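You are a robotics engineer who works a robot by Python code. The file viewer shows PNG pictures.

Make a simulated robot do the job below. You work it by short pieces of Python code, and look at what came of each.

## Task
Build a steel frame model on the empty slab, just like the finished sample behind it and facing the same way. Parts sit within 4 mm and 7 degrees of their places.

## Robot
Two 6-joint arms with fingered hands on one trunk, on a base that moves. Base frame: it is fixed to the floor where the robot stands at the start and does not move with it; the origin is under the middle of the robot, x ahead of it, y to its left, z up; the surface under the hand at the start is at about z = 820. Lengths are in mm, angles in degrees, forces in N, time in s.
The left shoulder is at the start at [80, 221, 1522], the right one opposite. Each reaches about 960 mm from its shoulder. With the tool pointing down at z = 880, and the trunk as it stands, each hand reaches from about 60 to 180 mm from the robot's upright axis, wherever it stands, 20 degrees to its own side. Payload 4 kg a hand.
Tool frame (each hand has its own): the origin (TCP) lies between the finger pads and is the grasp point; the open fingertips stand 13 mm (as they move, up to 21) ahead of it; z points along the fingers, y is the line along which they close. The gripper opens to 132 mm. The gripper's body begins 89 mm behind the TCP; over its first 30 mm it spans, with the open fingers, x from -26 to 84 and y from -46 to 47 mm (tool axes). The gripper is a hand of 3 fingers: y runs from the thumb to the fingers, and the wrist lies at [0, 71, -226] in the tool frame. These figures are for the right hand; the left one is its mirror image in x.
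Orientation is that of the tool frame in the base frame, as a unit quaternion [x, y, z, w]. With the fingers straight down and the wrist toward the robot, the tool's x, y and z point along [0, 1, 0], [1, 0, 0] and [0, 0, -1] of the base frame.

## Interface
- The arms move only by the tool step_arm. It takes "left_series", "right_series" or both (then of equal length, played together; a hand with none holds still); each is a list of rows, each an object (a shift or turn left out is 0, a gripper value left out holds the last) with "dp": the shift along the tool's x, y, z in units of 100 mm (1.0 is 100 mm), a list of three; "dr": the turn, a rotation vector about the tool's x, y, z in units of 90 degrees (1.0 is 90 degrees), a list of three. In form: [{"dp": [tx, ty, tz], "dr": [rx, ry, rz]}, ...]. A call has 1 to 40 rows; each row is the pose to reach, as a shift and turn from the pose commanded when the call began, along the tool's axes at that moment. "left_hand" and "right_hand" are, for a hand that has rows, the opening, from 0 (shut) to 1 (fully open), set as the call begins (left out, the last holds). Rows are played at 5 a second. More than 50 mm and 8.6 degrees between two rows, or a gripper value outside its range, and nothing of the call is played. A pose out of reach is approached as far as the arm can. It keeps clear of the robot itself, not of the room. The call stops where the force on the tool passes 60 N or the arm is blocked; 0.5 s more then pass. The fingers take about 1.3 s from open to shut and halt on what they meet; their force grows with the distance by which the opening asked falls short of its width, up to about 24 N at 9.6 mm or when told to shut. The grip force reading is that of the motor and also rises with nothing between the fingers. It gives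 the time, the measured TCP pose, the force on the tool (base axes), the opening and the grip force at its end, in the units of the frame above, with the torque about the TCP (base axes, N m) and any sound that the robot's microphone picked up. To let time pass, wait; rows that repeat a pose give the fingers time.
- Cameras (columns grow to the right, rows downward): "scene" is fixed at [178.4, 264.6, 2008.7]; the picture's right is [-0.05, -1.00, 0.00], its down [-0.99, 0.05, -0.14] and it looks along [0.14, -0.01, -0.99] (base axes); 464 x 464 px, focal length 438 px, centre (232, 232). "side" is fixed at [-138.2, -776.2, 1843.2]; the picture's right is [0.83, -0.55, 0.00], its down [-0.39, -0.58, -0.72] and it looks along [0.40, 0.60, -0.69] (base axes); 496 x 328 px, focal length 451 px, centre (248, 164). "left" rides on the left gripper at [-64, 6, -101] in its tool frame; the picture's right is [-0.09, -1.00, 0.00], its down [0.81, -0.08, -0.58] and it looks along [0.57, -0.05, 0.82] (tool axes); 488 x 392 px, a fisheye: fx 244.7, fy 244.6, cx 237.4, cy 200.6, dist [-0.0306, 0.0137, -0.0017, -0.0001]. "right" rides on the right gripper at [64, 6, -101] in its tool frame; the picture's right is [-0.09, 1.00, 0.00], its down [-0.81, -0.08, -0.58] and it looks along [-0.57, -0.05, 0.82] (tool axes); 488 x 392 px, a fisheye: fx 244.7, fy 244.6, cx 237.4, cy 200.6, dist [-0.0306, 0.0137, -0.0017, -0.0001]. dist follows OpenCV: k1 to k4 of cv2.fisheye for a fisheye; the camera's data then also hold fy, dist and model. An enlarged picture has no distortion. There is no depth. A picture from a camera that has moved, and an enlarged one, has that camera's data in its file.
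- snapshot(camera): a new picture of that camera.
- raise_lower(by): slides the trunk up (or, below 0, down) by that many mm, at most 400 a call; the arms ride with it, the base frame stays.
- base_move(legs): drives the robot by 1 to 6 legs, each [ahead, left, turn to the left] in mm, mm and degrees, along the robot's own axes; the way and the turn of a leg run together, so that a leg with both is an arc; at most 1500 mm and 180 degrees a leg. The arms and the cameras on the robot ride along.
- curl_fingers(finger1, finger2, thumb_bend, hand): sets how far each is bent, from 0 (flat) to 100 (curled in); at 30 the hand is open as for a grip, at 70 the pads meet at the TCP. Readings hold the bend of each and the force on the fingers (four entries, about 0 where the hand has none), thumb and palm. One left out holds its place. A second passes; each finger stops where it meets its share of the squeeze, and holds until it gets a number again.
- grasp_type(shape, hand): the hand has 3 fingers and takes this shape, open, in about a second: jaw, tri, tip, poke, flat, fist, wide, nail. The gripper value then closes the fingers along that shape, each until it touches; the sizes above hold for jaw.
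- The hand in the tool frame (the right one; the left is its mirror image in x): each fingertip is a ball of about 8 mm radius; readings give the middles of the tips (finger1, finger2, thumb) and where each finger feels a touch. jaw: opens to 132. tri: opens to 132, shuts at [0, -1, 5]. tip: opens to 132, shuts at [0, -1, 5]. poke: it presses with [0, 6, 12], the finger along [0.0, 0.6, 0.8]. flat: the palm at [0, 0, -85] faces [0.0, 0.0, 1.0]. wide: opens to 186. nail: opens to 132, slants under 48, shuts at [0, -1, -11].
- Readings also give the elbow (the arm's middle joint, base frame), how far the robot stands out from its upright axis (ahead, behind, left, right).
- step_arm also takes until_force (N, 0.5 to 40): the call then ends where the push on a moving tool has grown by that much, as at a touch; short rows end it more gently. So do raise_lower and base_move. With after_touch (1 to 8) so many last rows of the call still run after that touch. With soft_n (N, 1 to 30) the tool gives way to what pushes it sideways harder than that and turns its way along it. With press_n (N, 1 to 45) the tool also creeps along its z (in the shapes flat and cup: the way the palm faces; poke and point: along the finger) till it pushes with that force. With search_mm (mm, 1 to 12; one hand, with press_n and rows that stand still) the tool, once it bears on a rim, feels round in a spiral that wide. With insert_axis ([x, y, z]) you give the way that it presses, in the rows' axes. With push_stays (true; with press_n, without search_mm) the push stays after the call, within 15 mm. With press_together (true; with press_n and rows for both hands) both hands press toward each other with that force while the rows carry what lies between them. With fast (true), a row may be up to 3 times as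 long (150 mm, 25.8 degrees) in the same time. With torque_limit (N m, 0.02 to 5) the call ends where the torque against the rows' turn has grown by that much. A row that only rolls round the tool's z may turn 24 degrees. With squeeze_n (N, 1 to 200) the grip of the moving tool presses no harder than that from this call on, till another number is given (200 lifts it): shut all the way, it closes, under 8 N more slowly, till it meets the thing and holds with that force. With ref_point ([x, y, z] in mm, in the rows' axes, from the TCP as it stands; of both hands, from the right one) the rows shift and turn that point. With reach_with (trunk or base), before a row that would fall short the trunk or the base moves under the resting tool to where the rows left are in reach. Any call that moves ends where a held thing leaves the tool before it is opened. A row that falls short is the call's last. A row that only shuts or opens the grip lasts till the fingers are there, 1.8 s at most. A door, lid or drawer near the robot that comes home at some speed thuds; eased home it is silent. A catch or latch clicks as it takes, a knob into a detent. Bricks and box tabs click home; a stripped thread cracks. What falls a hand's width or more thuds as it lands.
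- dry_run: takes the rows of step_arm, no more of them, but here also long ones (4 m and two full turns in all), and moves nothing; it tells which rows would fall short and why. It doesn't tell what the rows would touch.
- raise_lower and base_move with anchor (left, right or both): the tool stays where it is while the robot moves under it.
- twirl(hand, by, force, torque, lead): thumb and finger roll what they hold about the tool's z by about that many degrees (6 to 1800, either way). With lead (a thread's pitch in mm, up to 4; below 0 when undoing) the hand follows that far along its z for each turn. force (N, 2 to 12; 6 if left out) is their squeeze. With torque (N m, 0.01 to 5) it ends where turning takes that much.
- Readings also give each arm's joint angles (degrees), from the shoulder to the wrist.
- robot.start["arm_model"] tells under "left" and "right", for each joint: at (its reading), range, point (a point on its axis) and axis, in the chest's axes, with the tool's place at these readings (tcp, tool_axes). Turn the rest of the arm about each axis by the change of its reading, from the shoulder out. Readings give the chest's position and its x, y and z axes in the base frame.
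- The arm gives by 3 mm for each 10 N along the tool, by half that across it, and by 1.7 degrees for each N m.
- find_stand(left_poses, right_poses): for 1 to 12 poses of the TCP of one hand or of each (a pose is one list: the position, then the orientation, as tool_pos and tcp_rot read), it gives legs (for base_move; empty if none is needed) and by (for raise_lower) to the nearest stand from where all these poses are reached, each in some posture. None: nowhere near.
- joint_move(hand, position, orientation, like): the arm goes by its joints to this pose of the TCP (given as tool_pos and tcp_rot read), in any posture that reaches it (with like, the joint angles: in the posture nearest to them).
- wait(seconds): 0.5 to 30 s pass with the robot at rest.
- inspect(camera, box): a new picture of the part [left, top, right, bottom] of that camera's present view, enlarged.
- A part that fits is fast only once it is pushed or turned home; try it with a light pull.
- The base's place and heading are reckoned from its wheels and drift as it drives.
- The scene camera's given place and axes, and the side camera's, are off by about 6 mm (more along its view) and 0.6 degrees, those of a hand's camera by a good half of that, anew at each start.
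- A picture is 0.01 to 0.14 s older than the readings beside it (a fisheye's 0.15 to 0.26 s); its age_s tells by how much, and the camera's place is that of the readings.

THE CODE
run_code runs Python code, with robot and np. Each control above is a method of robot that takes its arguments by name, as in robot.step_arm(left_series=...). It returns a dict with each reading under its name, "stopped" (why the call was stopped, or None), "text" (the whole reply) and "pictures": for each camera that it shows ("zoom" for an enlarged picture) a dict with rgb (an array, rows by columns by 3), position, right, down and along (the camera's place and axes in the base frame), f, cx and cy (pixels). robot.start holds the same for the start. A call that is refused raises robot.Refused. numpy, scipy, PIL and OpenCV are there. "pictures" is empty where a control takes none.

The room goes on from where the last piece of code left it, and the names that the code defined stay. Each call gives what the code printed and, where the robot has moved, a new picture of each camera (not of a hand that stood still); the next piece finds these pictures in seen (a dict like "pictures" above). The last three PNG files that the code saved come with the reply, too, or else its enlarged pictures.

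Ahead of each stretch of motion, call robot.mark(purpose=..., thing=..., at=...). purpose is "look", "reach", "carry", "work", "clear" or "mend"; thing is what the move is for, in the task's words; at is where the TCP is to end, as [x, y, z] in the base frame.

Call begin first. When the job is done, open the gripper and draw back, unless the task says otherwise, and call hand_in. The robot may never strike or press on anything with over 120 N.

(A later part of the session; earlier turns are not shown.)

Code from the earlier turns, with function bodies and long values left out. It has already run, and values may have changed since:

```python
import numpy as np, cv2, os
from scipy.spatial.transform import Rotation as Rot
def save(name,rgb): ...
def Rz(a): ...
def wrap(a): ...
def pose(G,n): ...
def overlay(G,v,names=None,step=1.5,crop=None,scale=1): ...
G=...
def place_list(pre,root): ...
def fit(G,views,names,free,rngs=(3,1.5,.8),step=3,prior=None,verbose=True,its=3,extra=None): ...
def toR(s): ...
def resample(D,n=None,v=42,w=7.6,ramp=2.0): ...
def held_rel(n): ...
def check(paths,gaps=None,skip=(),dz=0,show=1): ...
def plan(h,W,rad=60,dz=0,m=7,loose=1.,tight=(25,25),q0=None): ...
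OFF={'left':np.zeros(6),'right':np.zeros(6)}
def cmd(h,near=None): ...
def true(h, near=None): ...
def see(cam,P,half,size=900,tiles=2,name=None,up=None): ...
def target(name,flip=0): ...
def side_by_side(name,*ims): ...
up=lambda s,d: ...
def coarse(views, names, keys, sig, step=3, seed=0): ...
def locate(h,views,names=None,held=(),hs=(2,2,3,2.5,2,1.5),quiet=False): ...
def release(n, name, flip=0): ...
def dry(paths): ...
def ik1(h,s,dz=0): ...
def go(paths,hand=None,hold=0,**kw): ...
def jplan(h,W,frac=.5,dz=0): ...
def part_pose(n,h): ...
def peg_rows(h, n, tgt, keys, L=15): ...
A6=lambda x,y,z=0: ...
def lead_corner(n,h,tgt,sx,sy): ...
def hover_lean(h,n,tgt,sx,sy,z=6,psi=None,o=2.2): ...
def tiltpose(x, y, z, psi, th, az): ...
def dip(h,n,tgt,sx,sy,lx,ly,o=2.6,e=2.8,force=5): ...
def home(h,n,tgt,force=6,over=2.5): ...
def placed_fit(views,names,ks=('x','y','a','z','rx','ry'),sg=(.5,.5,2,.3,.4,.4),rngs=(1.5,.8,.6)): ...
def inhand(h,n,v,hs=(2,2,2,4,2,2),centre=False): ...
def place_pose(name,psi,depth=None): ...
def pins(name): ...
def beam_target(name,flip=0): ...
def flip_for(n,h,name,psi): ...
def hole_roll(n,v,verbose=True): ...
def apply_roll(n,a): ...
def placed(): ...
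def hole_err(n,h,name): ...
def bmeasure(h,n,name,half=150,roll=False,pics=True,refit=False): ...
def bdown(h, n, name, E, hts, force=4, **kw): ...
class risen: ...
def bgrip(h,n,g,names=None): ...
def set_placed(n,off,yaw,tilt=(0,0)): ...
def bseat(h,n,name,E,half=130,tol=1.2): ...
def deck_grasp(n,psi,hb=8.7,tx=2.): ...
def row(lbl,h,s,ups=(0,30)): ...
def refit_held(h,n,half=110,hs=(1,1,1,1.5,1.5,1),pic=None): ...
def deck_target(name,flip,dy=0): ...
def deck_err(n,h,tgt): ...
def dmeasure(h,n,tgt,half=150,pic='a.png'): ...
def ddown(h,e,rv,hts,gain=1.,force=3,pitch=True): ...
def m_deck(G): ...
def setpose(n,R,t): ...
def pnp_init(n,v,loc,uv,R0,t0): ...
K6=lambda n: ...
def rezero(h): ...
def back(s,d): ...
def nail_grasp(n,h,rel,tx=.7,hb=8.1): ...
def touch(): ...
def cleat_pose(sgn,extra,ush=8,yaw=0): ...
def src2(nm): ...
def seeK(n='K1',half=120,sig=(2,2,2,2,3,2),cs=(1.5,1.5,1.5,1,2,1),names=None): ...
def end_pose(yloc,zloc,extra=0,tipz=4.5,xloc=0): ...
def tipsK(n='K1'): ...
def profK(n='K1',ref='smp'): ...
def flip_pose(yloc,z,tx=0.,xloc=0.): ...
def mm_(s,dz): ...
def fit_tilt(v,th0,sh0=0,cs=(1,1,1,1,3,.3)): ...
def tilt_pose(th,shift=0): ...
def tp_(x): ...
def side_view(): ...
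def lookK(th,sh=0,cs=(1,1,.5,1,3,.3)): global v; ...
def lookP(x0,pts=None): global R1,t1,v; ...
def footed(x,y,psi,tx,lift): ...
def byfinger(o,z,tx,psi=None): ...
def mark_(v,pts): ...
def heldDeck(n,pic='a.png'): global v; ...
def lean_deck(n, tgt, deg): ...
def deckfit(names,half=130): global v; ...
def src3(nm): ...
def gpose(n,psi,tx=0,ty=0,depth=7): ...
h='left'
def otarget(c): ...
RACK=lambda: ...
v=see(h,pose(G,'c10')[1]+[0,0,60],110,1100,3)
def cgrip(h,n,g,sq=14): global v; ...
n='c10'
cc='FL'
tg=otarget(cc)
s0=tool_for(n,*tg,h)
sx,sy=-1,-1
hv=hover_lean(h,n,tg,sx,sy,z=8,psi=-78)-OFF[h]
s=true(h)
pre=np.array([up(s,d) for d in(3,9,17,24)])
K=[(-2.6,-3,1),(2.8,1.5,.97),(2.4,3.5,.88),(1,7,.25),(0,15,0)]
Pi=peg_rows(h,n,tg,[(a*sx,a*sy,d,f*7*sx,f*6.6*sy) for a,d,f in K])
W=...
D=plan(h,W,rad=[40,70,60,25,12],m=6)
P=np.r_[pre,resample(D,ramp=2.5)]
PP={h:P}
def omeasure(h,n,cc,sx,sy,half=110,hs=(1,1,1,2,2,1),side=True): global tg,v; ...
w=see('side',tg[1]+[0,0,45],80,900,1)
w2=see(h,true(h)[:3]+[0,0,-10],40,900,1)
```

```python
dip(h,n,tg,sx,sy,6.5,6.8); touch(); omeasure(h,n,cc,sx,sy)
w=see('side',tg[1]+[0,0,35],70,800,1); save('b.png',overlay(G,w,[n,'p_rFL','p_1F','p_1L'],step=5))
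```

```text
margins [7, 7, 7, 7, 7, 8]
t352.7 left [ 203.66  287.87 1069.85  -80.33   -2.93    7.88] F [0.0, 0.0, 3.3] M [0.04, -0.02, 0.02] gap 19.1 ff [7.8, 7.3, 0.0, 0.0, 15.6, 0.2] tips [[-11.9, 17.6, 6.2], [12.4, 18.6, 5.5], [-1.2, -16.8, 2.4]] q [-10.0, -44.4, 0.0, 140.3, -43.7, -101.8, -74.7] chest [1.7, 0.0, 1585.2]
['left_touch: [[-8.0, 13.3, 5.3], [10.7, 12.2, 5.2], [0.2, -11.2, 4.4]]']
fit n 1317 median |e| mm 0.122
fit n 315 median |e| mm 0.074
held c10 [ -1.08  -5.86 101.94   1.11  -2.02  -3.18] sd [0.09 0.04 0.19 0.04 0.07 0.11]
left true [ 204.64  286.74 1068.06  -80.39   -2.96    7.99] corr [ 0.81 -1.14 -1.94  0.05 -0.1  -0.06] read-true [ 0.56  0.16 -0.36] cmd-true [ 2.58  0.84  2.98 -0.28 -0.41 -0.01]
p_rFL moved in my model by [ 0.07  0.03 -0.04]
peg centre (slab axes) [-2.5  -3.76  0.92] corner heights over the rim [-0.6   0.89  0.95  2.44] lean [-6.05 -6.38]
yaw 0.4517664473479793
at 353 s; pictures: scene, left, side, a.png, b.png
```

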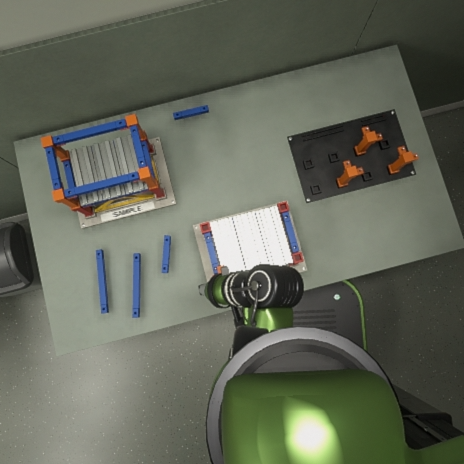

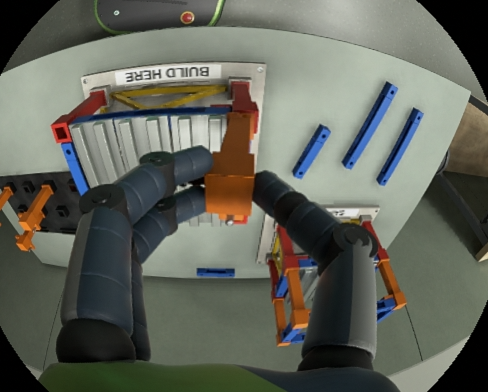

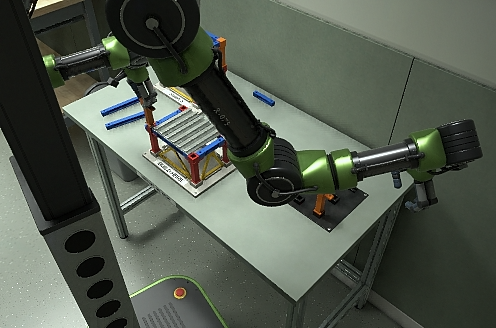

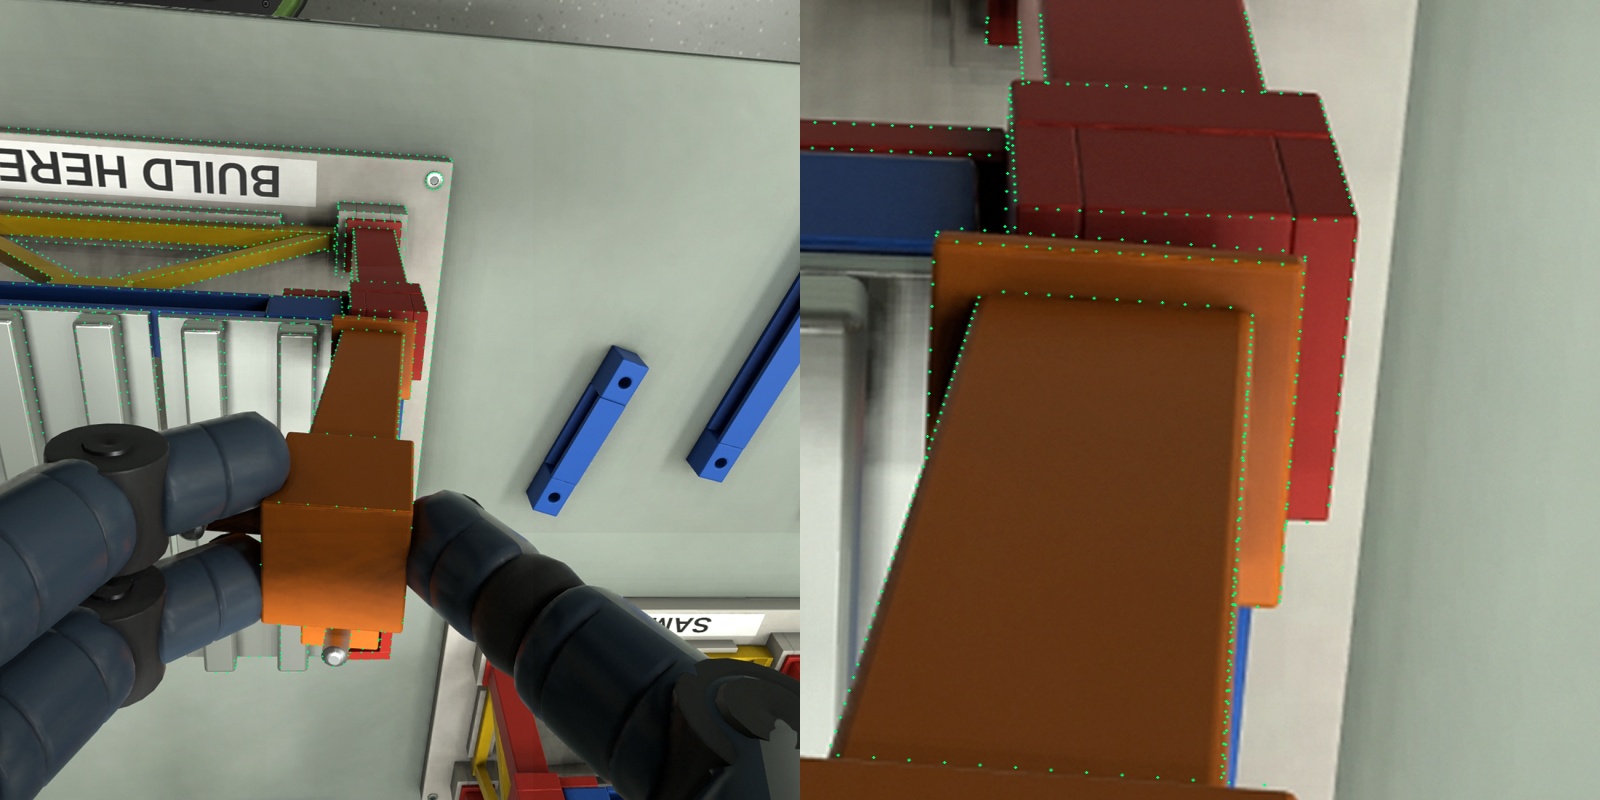

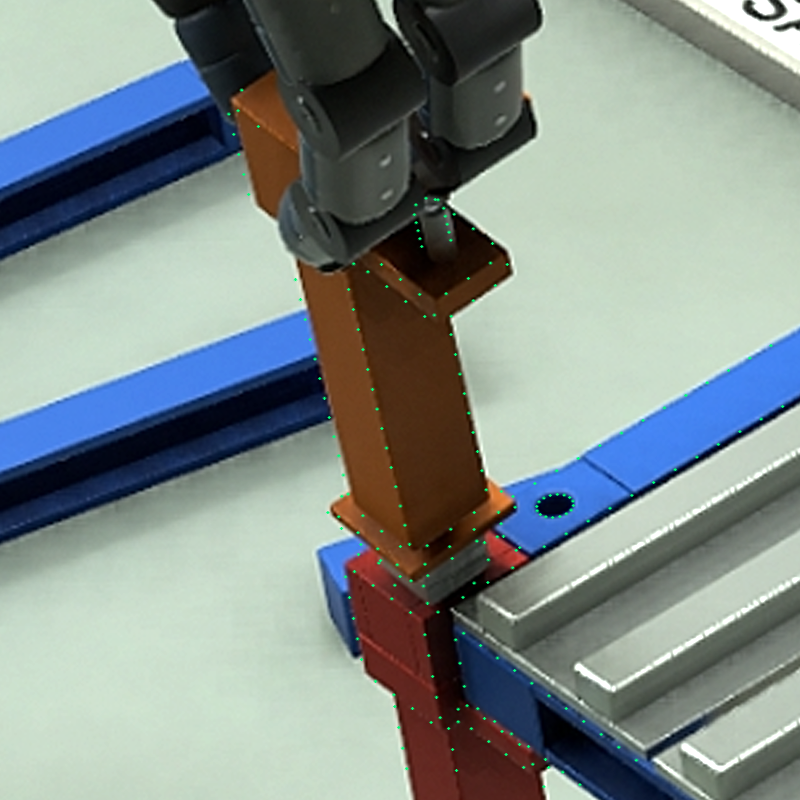

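```python
ctr,_=lead_corner(n,h,tg,sx,sy); c=cmd(h); sh=A6(-2.6*sx-ctr[0],-2.6*sy-ctr[1])
P=np.array([up(c,2.5),up(c,4.8)+sh*.3,up(c,5)+sh*.8,up(c,4.5)+sh]); go({h:P})
P=np.array([up(c,d)+sh for d in(3.2,2.2,1.4,.7,0,-.7,-1.4,-2.1)]); go({h:P},until_force=1.8); touch(); omeasure(h,n,cc,sx,sy)
```

```text
peg centre (slab axes) [-2.5  -3.76  0.92] corner heights over the rim [-0.6   0.89  0.95  2.44] lean [-6.05 -6.38]
t354.1 left [ 208.6   295.14 1070.89  -80.33   -2.85    7.77] F [0.4, 0.9, -1.5] M [0.0, -0.01, 0.01] gap 18.9 ff [7.3, 6.9, 0.0, 0.1, 14.0, 0.0] tips [[-12.0, 16.7, 5.6], [12.2, 17.2, 5.2], [0.0, -17.6, 4.2]] q [-6.0, -43.9, 0.0, 140.7, -43.9, -99.7, -78.3] chest [2.8, -2.1, 1585.9]
t355.7 left [ 208.44  295.67 1068.5   -80.35   -3.01    7.75] F [1.1, 0.7, -2.1] M [0.0, 0.0, -0.01] gap 18.9 ff [7.2, 7.0, 0.1, 0.0, 14.2, 0.0] tips [[-12.0, 16.7, 5.6], [12.2, 17.2, 5.2], [0.0, -17.6, 4.2]] q [-5.5, -43.9, 0.0, 140.1, -43.9, -98.9, -78.3] chest [2.9, -2.0, 1585.9]
  >> stopped in row 6 (left hand): the force on the tool changed by as much as was asked; the commanded pose now lies on the row's line, as far along as the tool got []
['left_touch: [[-7.7, 13.2, 4.5], [11.3, 11.3, 4.5], [0.2, -12.3, 3.8]]']
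fit n 1415 median |e| mm 0.118
fit n 282 median |e| mm 0.067
held c10 [ -0.39  -4.56 102.62   0.2   -1.71  -3.31] sd [0.09 0.04 0.2  0.04 0.07 0.11]
left true [ 208.43  295.25 1067.51  -80.43   -2.92    7.91] corr [-0.31 -0.19 -1.18 -0.07 -0.17 -0.1 ] read-true [2.27 0.35 0.69] cmd-true [ 2.42 -0.37  2.98 -0.23 -0.45  0.07]
p_rFL moved in my model by [-0.02 -0.03  0.01]
peg centre (slab axes) [ 3.68  2.14 -0.33] corner heights over the rim [-1.75 -0.44 -0.21  1.1 ] lean [-6.27 -5.42]
yaw 0.4612897190495929
at 356 s; pictures: scene, left, side, a.png
```

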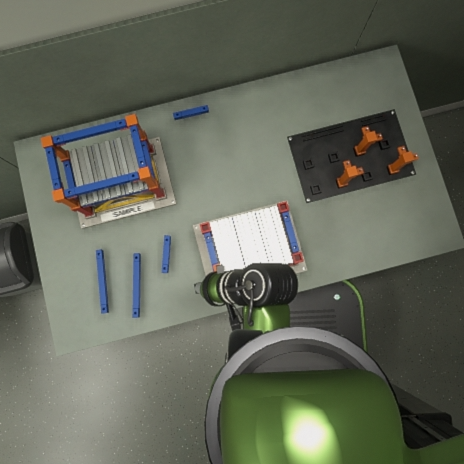

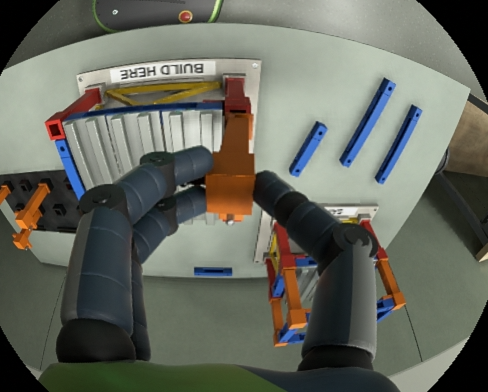

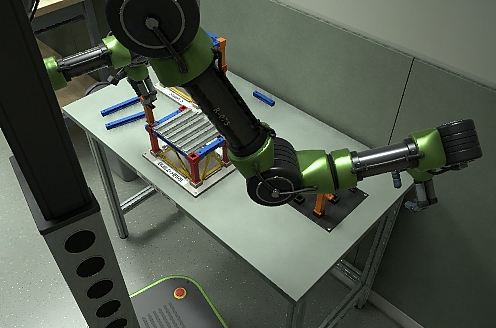

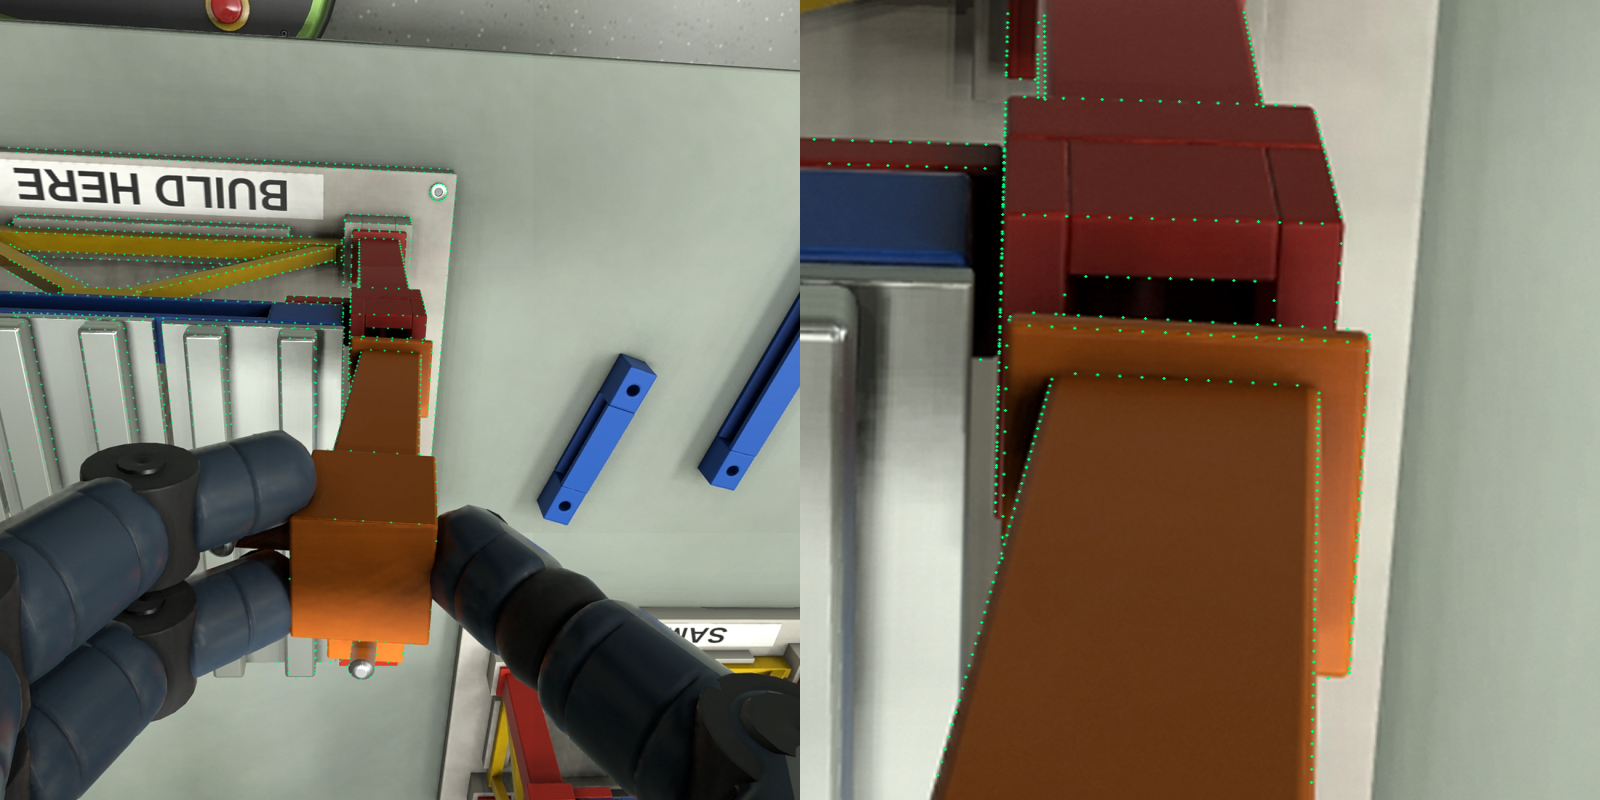

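```python
def sweep(h,n,tg,sx,sy,e=2.4,force=5):
    ctr,_=lead_corner(n,h,tg,sx,sy); c=cmd(h); sh=A6(e*sx-ctr[0],e*sy-ctr[1])
    P=np.array([up(c,-.3)+sh*.35,up(c,-.6)+sh*.7,up(c,-1)+sh,up(c,-2.2)+sh,up(c,-3.6)+sh,up(c,-4.8)+sh*.97]); return go({h:P},until_force=force)
sweep(h,n,tg,sx,sy); touch(); omeasure(h,n,cc,sx,sy)
```

```text
peg centre (slab axes) [ 3.68  2.14 -0.33] corner heights over the rim [-1.75 -0.44 -0.21  1.1 ] lean [-6.27 -5.42]
t357.3 left [ 203.9   290.36 1063.61  -80.34   -2.98    7.92] F [-0.3, 1.3, -0.9] M [0.02, 0.04, 0.04] gap 18.5 ff [7.4, 6.8, 0.1, 0.0, 14.7, 0.1] tips [[-11.9, 17.7, 4.5], [12.2, 17.2, 5.2], [0.0, -17.6, 4.2]] q [-8.8, -44.5, 0.0, 139.5, -43.8, -100.3, -75.0] chest [2.8, -2.0, 1585.9]
['left_touch: [[-7.5, 13.4, 5.0], [10.5, 12.3, 4.6], [0.0, -12.1, 3.8]]']
fit n 1278 median |e| mm 0.155
fit n 297 median |e| mm 0.070
held c10 [  0.58  -5.95 102.51   0.93  -1.19  -3.24] sd [0.09 0.04 0.19 0.04 0.07 0.11]
left true [ 204.04  290.66 1063.81  -80.52   -2.74    8.06] corr [-0.22  0.89  0.06 -0.22 -0.18 -0.18] read-true [0.76 0.44 0.39] cmd-true [ 1.99 -1.34  1.87 -0.15 -0.63 -0.08]
p_rFL moved in my model by [ 0.03 -0.2   0.36]
peg centre (slab axes) [-0.13 -0.1  -3.67] corner heights over the rim [-5.24 -3.8  -3.53 -2.09] lean [-6.94 -5.95]
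yaw 0.017399730363428838
at 357 s; pictures: scene, left, side, a.png
```

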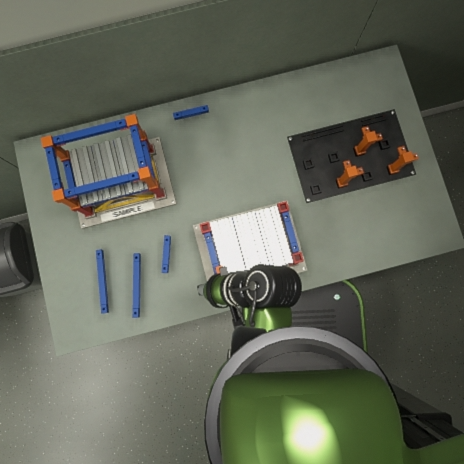

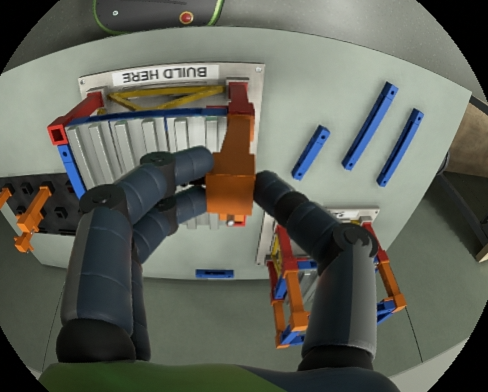

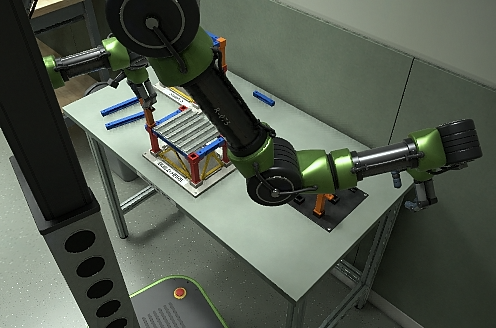

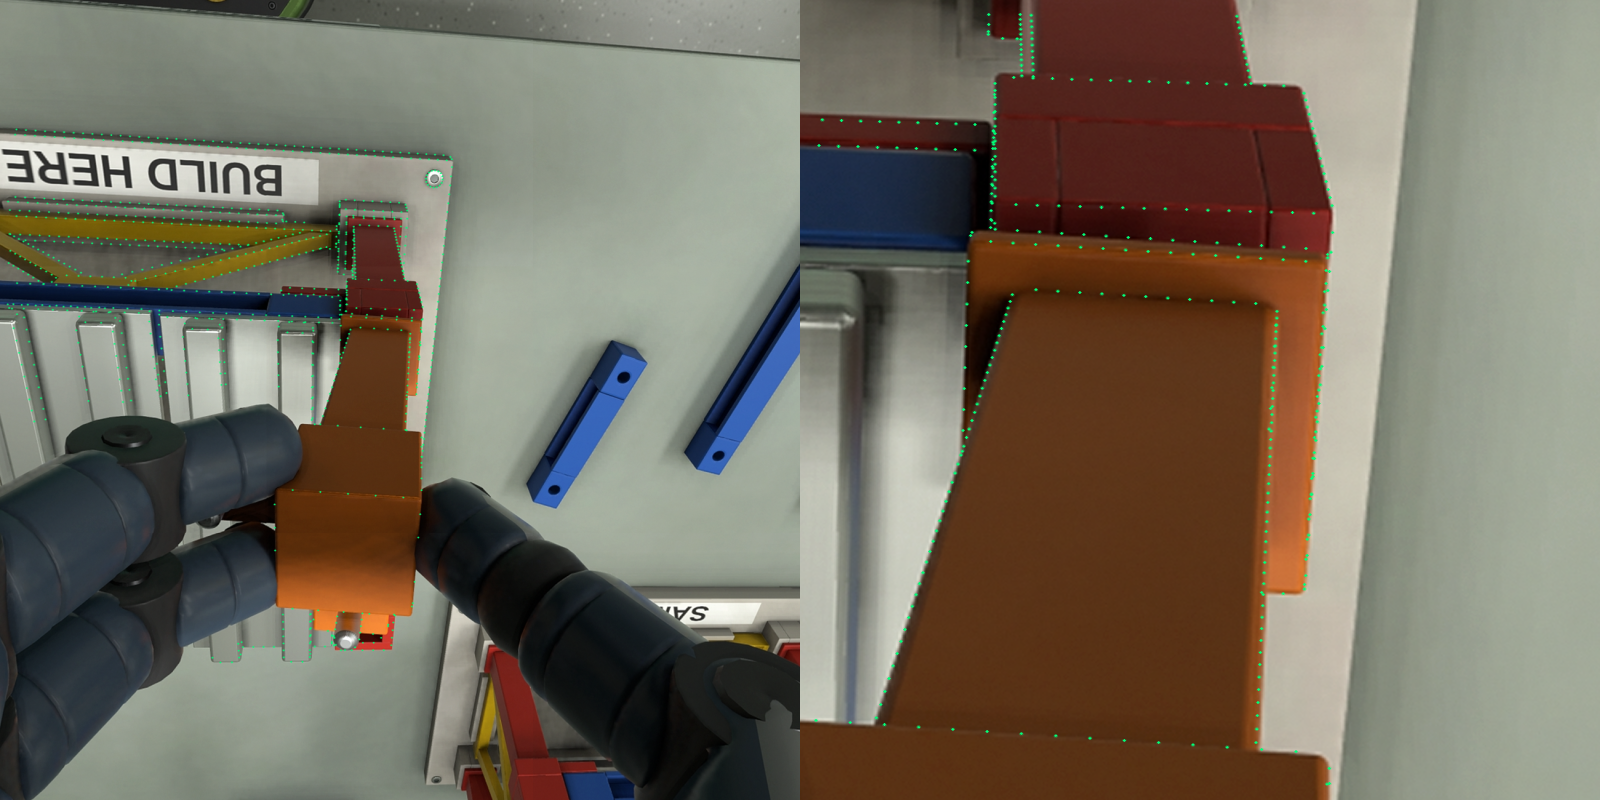

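```python
home(h,n,tg); touch(); omeasure(h,n,cc,sx,sy)
w=see('side',tg[1]+[0,0,35],70,800,1); save('b.png',overlay(G,w,[n,'p_rFL','p_1F','p_1L'],step=5))
```

```text
t359.1 left [ 214.02  305.42 1055.43  -80.37    3.22    1.15] F [-0.6, 1.2, 4.3] M [0.06, -0.02, -0.01] gap 19.2 ff [7.8, 7.3, 0.0, 0.0, 15.6, 0.0] tips [[-11.9, 17.7, 4.5], [12.2, 17.2, 5.2], [0.0, -17.6, 4.2]] q [10.9, -38.1, 0.0, 137.1, -37.0, -95.6, -95.7] chest [2.5, -1.0, 1585.8]
['left_touch: [[-8.4, 13.0, 5.0], [10.9, 11.9, 4.4], [0.3, -11.9, 3.5]]']
fit n 1558 median |e| mm 0.127
fit n 296 median |e| mm 0.070
held c10 [  0.91  -5.96 102.08   0.94  -0.9   -3.57] sd [0.09 0.05 0.21 0.04 0.07 0.11]
left true [ 215.55  304.69 1053.76  -80.45    3.25    1.19] corr [ 1.45 -0.61 -1.71 -0.02 -0.04 -0.08] read-true [-1.15  0.61 -0.86] cmd-true [ 1.91 -0.31 -0.1  -0.18 -0.31  0.12]
p_rFL moved in my model by [ 0.07 -0.25  0.16]
peg centre (slab axes) [ -0.12  -0.08 -15.11] corner heights over the rim [-15.16 -15.14 -15.08 -15.06] lean [-0.09 -0.32]
yaw 0.1935891229207522
at 359 s; pictures: scene, left, side, a.png, b.png
```

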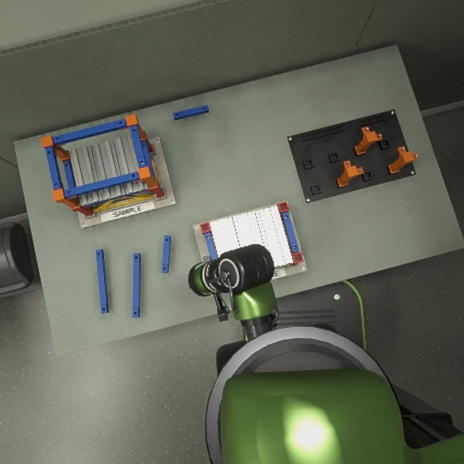

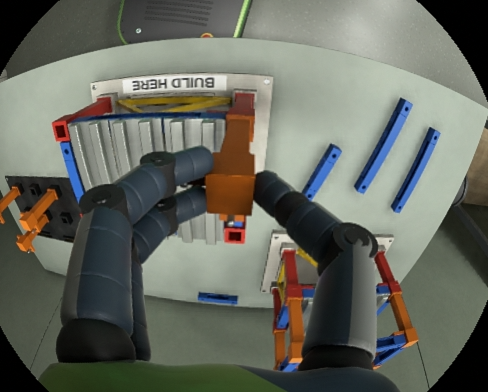

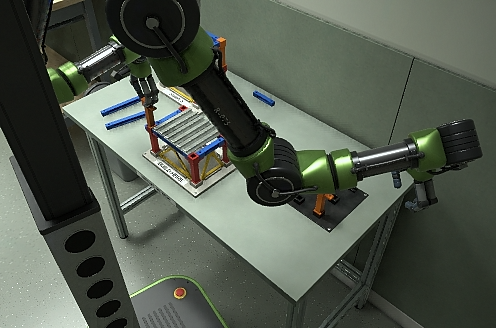

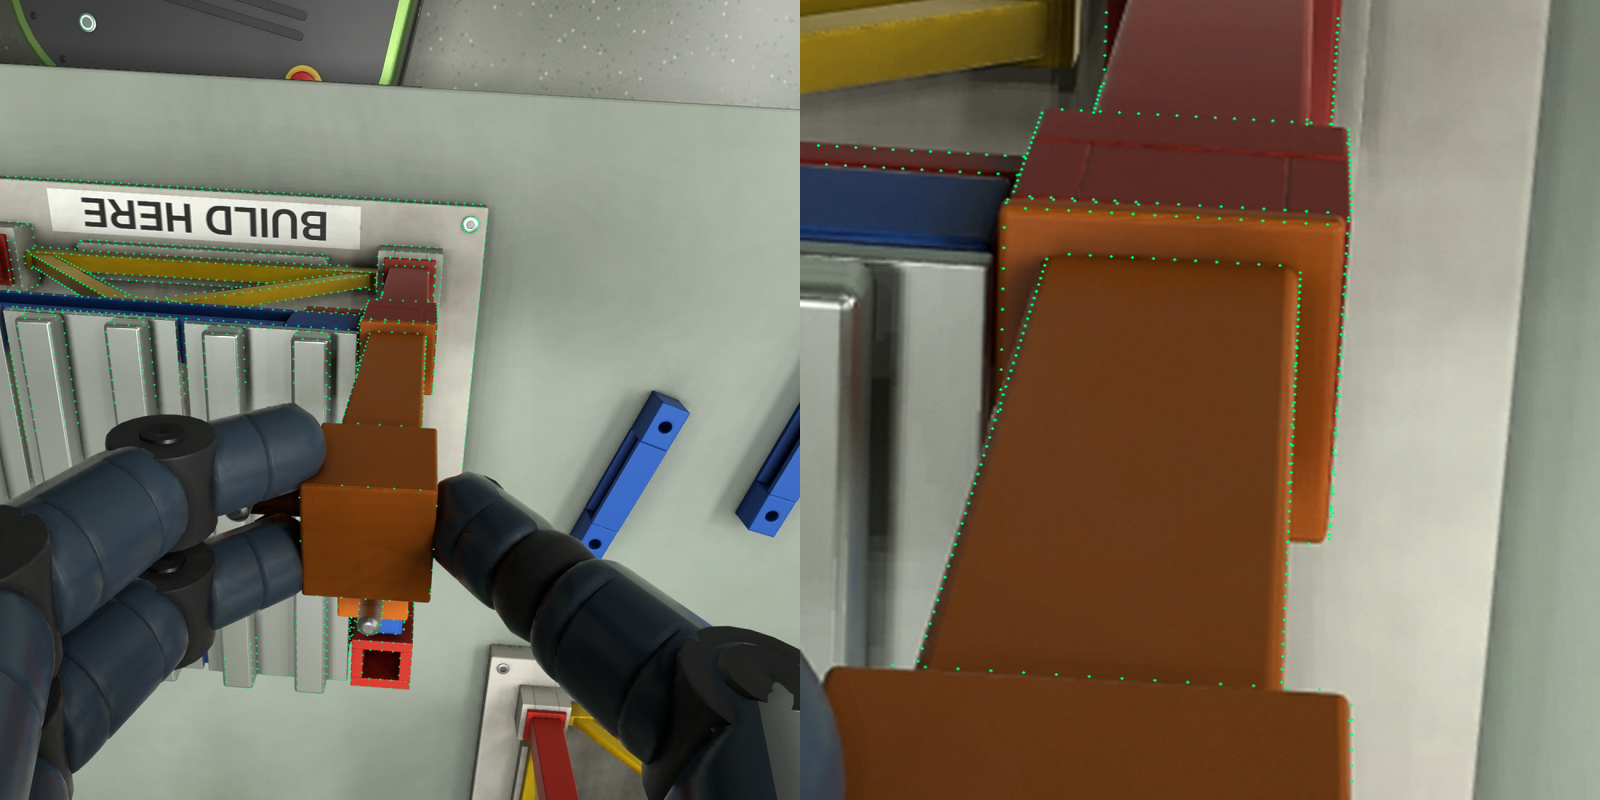

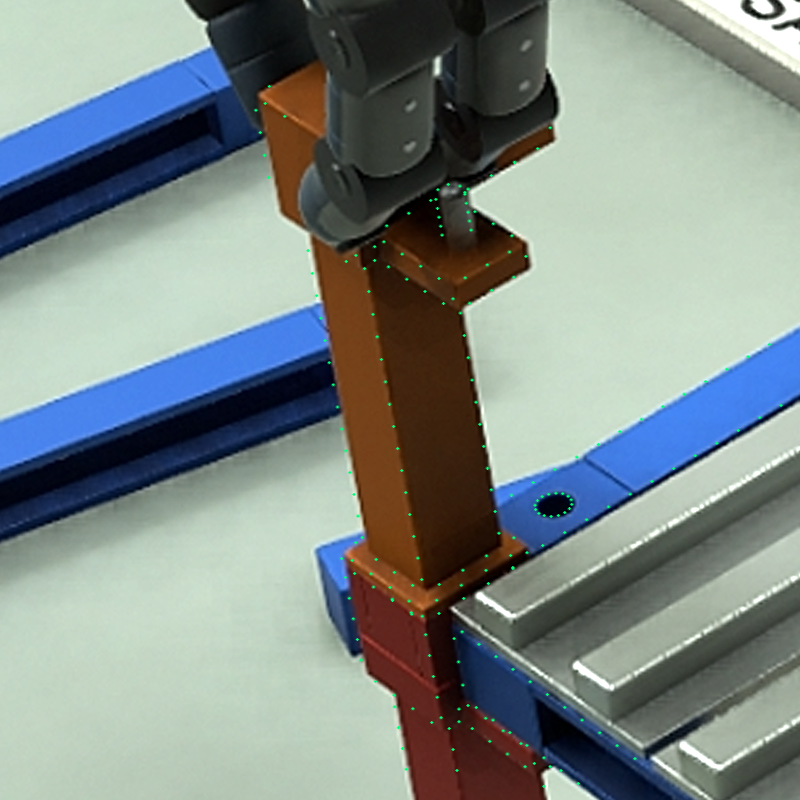

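```python
def pin_clear(h,n,gap,shift=(0,0,0)):
    Rr,tr=held_rel(n); out=[]
    for a,b in((1,0),(0,-1)):
        pts=np.array([[a*G['pd'],b*G['pd'],z] for z in np.linspace(G['b1'],G['p1'],12)])@Rr.T+tr-shift
        out.append(round(min(np.linalg.norm(pts-[x,y*(gap/2+8),4.7],axis=1).min() for x,y in((12,1),(-12,1),(0,-1)))-8-G['pr'],1))
    return out
Rr,tr=held_rel(n); print('head',Rr@[0,0,G['cT']-7]+tr,'pin',Rr@[0,-G['pd'],G['p1']]+tr)
for gap in(24,26,28,30): print(gap,pin_clear(h,n,gap),pin_clear(h,n,gap,(2,0,0)),pin_clear(h,n,gap,(2,0,-2)))
```

```text
head [2.78 0.08 5.46] pin [ 4.3  25.88  8.47]
24 [np.float64(16.9), np.float64(-0.1)] [np.float64(15.7), np.float64(1.5)] [np.float64(16.0), np.float64(2.2)]
26 [np.float64(17.7), np.float64(-0.6)] [np.float64(16.6), np.float64(1.0)] [np.float64(16.8), np.float64(1.8)]
28 [np.float64(18.5), np.float64(-1.1)] [np.float64(17.4), np.float64(0.6)] [np.float64(17.7), np.float64(1.5)]
30 [np.float64(19.3), np.float64(-1.4)] [np.float64(18.3), np.float64(0.3)] [np.float64(18.5), np.float64(1.2)]
at 359 s; pictures: none, as the robot has not moved
```

```python
def away(h,n,gap,rise=(0,4,9,18,28)):
    # command rows that centre the fingers on the pin while they open and rise
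    Rr,tr=held_rel(n); px=(Rr@[0,0,G['cT']-7]+tr)[0]; c=cmd(h); X=np.r_[toR(c)[:,0],0,0,0]
    return np.array([up(c,d)+X*px*f for d,f in zip(rise,(.2,.7,1.1,1.1,1.1))])
P0=away(h,n,27); OFFup=np.array([2.2,-.3,5.5,-.15,-.3,.1])
g=gpose('c01',12.3,5); hv=up(g,26); print(ik1(h,g),ik1(h,hv))
s=P0[-1]-OFFup
W=[s,np.array([330,205,1075,-95,0,5]),tiltpose(470,55,1015,-65,14,-20),tiltpose(495,-22,992,-15,20,-30),hv]
for w in W: print(np.round(w,1),ik1(h,w))
D=jplan(h,W); P=resample(D,ramp=2); check({h:P},{h:35},show=1,skip=['c10'])
```

```text
(array([ -29.61,   21.71,    0.  ,   61.22,   24.01, -108.92,   44.48]), np.float64(6.081041578559621)) (array([ -29.61,   20.77,    0.  ,   67.06,   24.79, -113.37,   46.64]), np.float64(1.6254761579404402))
[ 218.3  305.2 1076.2  -80.5    3.2    1.2] (array([ 10.74, -37.04,   0.  , 140.4 , -37.24, -99.15, -98.33]), np.float64(4.262969660157681))
[ 330  205 1075  -95    0    5] (array([ -20.48,  -20.43,    0.  ,  130.  ,  -42.93, -110.99,  -88.27]), np.float64(4.005810662530735))
[ 470.    55.  1015.   -65.9    9.8   10. ] (array([ -29.77,    6.51,    0.  ,   94.57,  -27.48, -119.22,  -41.51]), np.float64(-4.222207561502671))
[495.  -22.  992.  -14.1  19.3  -5.4] (array([ -28.03,   13.39,    0.  ,   82.52,    9.99, -115.  ,   13.93]), np.float64(0.004976870543671907))
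[472.7 -41.9 966.9  12.3   5.    0. ] (array([ -29.61,   20.77,    0.  ,   67.06,   24.79, -113.37,   46.64]), np.float64(1.6254761579404402))
jplan: waypoint [ 470.     55.   1015.    -65.86    9.85   10.  ] margin -4.222207561502671 [ -29.77    6.51    0.     94.57  -27.48 -119.22  -41.51]
 0 | l [ 228  302 1075  -82    3    1] q[   8  -36  140  -38 -100  -98] m  7  103 p_kL held    6 p_kL | arms 301
 1 | l [ 255  288 1073  -85    2    2] q[   2  -32  137  -39 -103  -95] m 10  101 p_kL held   -2 p_kL | arms 302
 2 | l [ 287  263 1072  -89    1    3] q[  -7  -28  135  -40 -106  -93] m  9   99 p_kM held   -3 p_kL | arms 302
 3 | l [ 315  234 1067  -90    1    4] q[ -13  -23  131  -41 -108  -89] m  7   94 p_kM held   -1 p_kM | arms 302
 4 | l [ 342  205 1060  -90    2    6] q[ -18  -19  127  -40 -111  -83] m  4   87 p_kR held   -3 p_kM | arms 302
 5 | l [ 367  175 1050  -88    4    7] q[ -21  -14  122  -39 -113  -77] m  2   77 p_kR held   -3 p_kR | arms 301
 6 | l [ 393  145 1039  -84    5    8] q[ -24  -10  116  -37 -114  -70] m  1   65 p_kR held   -3 p_rBR | arms 288
 7 | l [ 419  116 1028  -79    7    9] q[ -26   -5  109  -34 -116  -61] m -1   61 p_kR held   21 p_rBR | arms 277
 8 | l [ 444   87 1019  -72   10   10] q[ -27    0  103  -30 -117  -51] m -2   63 p_rBR held   60 p_rBR | arms 268
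 9 | l [ 462   61 1013  -65   13   10] q[ -28    4   98  -25 -118  -41] m -3   73 p_rBR held   59 rack | arms 262
10 | l [ 475   41 1008  -58   15    9] q[ -29    7   94  -20 -118  -32] m -3   69 c01 held   43 c01 | arms 260
11 | l [ 484   25 1004  -51   18    7] q[ -29    8   91  -15 -118  -23] m -3   60 c01 held   26 c01 | arms 260
12 | l [ 489   12 1001  -43   20    5] q[ -29   10   89  -10 -117  -15] m -2   57 c01 held   19 c01 | arms 261
13 | l [493   2 998 -36  21   2] q[ -29   11   87   -4 -117   -7] m -2   52 c01 held   15 c01 | arms 263
14 | l [495  -7 994 -28  21   0] q[ -29   12   85    1 -116    1] m -1   42 c01 held    5 c01 | arms 264
15 | l [495 -15 991 -20  20  -3] q[ -28   13   83    6 -115    8] m -0   33 c01 held   -1 c01 | arms 265
16 | l [495 -23 986 -13  18  -4] q[ -28   14   80   10 -115   16] m  0   26 c01 held   -2 c01 | arms 257
17 | l [492 -29 982  -6  15  -5] q[ -29   16   78   14 -115   24] m  0   20 c01 held   -3 c01 | arms 244
18 | l [487 -34 976   1  12  -4] q[ -29   17   74   18 -114   32] m  1   15 c01 held   -1 c01 | arms 233
19 | l [481 -38 971   7   8  -2] q[ -29   19   71   21 -114   39] m  1   12 c01 held   -6 c01 | arms 224
20 | l [475 -41 968  11   6  -1] q[ -30   20   68   24 -113   45] m  2   13 c01 held   -8 c01 | arms 218
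21 | l [473 -42 967  12   5   0] q[ -30   21   67   25 -113   47] m  2   14 c01 held   -5 c01 | arms 216
{'left m': (-2.8, 10), 'left': (12.2, 'c01', 19), 'arms': (216, 21)}
at 359 s; pictures: none, as the robot has not moved
```

```python
Rw,tw=part_pose(n,h); release(n,'oFL'); G['p_oFL.x'],G['p_oFL.y']=tw[:2]; G['p_oFL.z']=.15
g=gpose('c01',12.3,6); hv=up(g,24); hv[4]+=2; print(ik1(h,g),ik1(h,hv))
W=[s,np.array([330,205,1072,-100,0,5]),tiltpose(480,70,1010,-78,15,-20),tiltpose(520,-12,988,-20,21,-28),hv]
for w in W: print(np.round(w,1),ik1(h,w))
D=jplan(h,W); P=resample(D,ramp=2); check({h:P},{h:35},show=1); dry({h:np.r_[P0,P+OFFup]})
```

```text
(array([ -29.92,   21.08,    0.  ,   62.33,   23.47, -108.51,   44.74]), np.float64(6.486607272833368)) (array([ -30.54,   19.12,    0.  ,   69.55,   22.95, -111.72,   47.03]), np.float64(3.277894557632564))
[ 218.3  305.2 1076.2  -80.5    3.2    1.2] (array([ 10.74, -37.04,   0.  , 140.4 , -37.24, -99.15, -98.33]), np.float64(4.262969660157681))
[ 330  205 1072 -100    0    5] (array([ -20.41,  -21.62,    0.  ,  130.33,  -42.27, -107.11,  -91.37]), np.float64(7.886969243594422))
[ 480.    70.  1010.   -78.9    7.9   12.8] (array([ -29.01,    4.44,    0.  ,   95.69,  -33.56, -110.98,  -53.77]), np.float64(4.017654066657883))
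[520.  -12.  988.  -19.4  20.8  -3.1] (array([ -26.65,   15.75,    0.  ,   78.65,    5.23, -113.24,    6.89]), np.float64(1.7627132223738329))
[472.7 -41.9 964.9  12.3   8.    0. ] (array([ -30.54,   19.12,    0.  ,   69.55,   22.95, -111.72,   47.03]), np.float64(3.277894557632564))
 0 | l [ 228  301 1075  -82    3    1] q[   8  -36  140  -38 -100  -98] m  7    8 p_oFL | arms 301
 1 | l [ 255  287 1072  -86    2    2] q[   2  -33  137  -39 -101  -96] m 10   14 p_oFL | arms 302
 2 | l [ 287  262 1070  -92    1    3] q[  -7  -28  135  -40 -104  -94] m 11   41 p_oFL | arms 302
 3 | l [ 317  234 1065  -94    1    4] q[ -13  -24  131  -41 -105  -91] m 10   74 p_oFL | arms 302
 4 | l [ 344  205 1057  -95    2    6] q[ -18  -20  127  -40 -107  -87] m  8   83 p_kR | arms 302
 5 | l [ 372  176 1046  -94    3    8] q[ -22  -15  121  -40 -108  -81] m  7   73 p_kR | arms 301
 6 | l [ 400  149 1035  -91    4    9] q[ -24  -10  115  -38 -109  -75] m  6   62 p_kR | arms 288
 7 | l [ 428  122 1023  -87    6   11] q[ -26   -5  109  -37 -110  -68] m  5   62 p_kR | arms 279
 8 | l [ 455   93 1014  -81    9   12] q[ -27   -1  102  -33 -110  -59] m  5   66 p_rBR | arms 270
 9 | l [ 476   68 1007  -75   12   12] q[ -28    3   97  -29 -111  -49] m  4   77 p_rBR | arms 266
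10 | l [ 490   49 1002  -68   15   12] q[ -28    6   93  -25 -111  -41] m  4   68 c01 | arms 266
11 | l [500  34 998 -61  18  10] q[ -28    8   90  -20 -112  -33] m  3   61 c01 | arms 268
12 | l [507  22 995 -53  21   8] q[ -28   10   88  -15 -112  -25] m  3   59 c01 | arms 268
13 | l [512  12 993 -46  22   6] q[ -28   11   86  -10 -112  -18] m  3   60 c01 | arms 270
14 | l [515   4 991 -38  23   3] q[ -27   13   83   -6 -113  -10] m  2   50 c01 | arms 271
15 | l [517  -4 988 -30  22   1] q[ -27   14   81   -1 -113   -2] m  2   41 c01 | arms 272
16 | l [516 -11 985 -22  21  -2] q[ -27   15   79    3 -113    6] m  2   32 c01 | arms 269
17 | l [513 -18 982 -14  19  -3] q[ -28   16   77    8 -113   14] m  2   23 c01 | arms 256
18 | l [507 -25 978  -7  17  -4] q[ -28   17   75   12 -113   22] m  2   16 c01 | arms 244
19 | l [498 -31 973   0  14  -3] q[ -29   18   73   16 -112   30] m  3   11 c01 | arms 233
20 | l [486 -36 968   6  11  -2] q[ -30   18   71   19 -112   39] m  3    8 c01 | arms 224
21 | l [476 -41 966  11   9  -1] q[ -30   19   70   22 -112   45] m  3   10 c01 | arms 219
22 | l [473 -42 965  12   8   0] q[ -31   19   70   23 -112   47] m  3   12 c01 | arms 217
{'left m': (2.2, 16), 'left': (8.1, 'c01', 20), 'arms': (217, 22)}
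['every row is in reach']
at 359 s; pictures: scene, side
```

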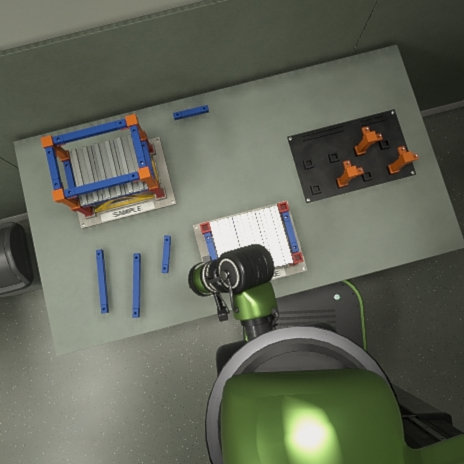

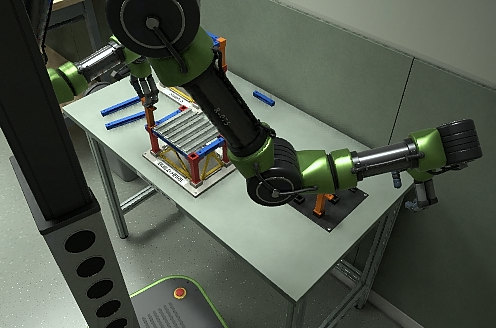

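```python
P0=np.r_[P0,[up(P0[-1],9)]]
robot.mark(purpose='clear',thing='front-left upper column',at=[float(x) for x in (P0[-1]-OFFup)[:3]])
go({h:P0},hand={h:27/132}); touch()
def ofit(names,ctr,half=130):
    global v
    v=see(h,ctr,half,1300,3); locate(h,[v],names=['slab']+[p for p in placed() if p[2] in 'r1k'])
    for n_ in names:
        ks=K6(n_); k,x,y,a,z=place_list('','slab')[n_[2:]]
        pr={k_:(G[k_],s_) for k_,s_ in zip(ks,(.5,.5,.1,2,.5,.5))}
        coarse([v],[n_],[ks[0],ks[1],ks[3]],(.5,.5,1),step=2); fit(G,[v],[n_],ks,rngs=(1,.6,.5),step=1.5,prior=pr,verbose=False)
        R,t=pose(G,n_); print(n_,'foot off',np.round(Rz(G['slab.a']).T@(t-target(n_[2:])[1]),2),'head off',np.round(Rz(G['slab.a']).T@(t+R@[0,0,G['cT']]-target(n_[2:])[1]-[0,0,G['cT']]),2),'yaw %.2f'%wrap(G[n_+'.a']-a))
    save('a.png',overlay(G,v,['slab']+placed(),step=4))
ofit(['p_oFL'],target('oFL')[1]+[20,-30,40])
```

```text
t362.3 left [ 219.27  305.56 1086.68  -80.38    3.25    1.11] F [0.3, 0.5, 0.0] M [0.01, -0.01, 0.02] gap 26.9 ff [0.0, 0.1, 0.0, 0.0, 0.0, 0.0] tips [[-12.5, 20.5, 5.5], [12.3, 21.0, 4.8], [0.2, -22.8, 3.3]] q [10.7, -36.9, 0.0, 142.1, -37.5, -100.6, -99.3] chest [2.9, -0.7, 1585.6]
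[]
fit n 2507 median |e| mm 0.144
left true [ 219.41  304.77 1085.06  -80.41    3.21    1.02] corr [ 0.3  -0.78 -1.52  0.02  0.1  -0.04] read-true [-1.01 -0.87  0.94] cmd-true [ 1.06  0.11  5.67 -0.22 -0.28  0.28]
p_oFL foot off [-0.09 -0.31  0.13] head off [-0.04 -0.86  0.13] yaw 0.58
at 362 s; pictures: scene, left, side, a.png
```

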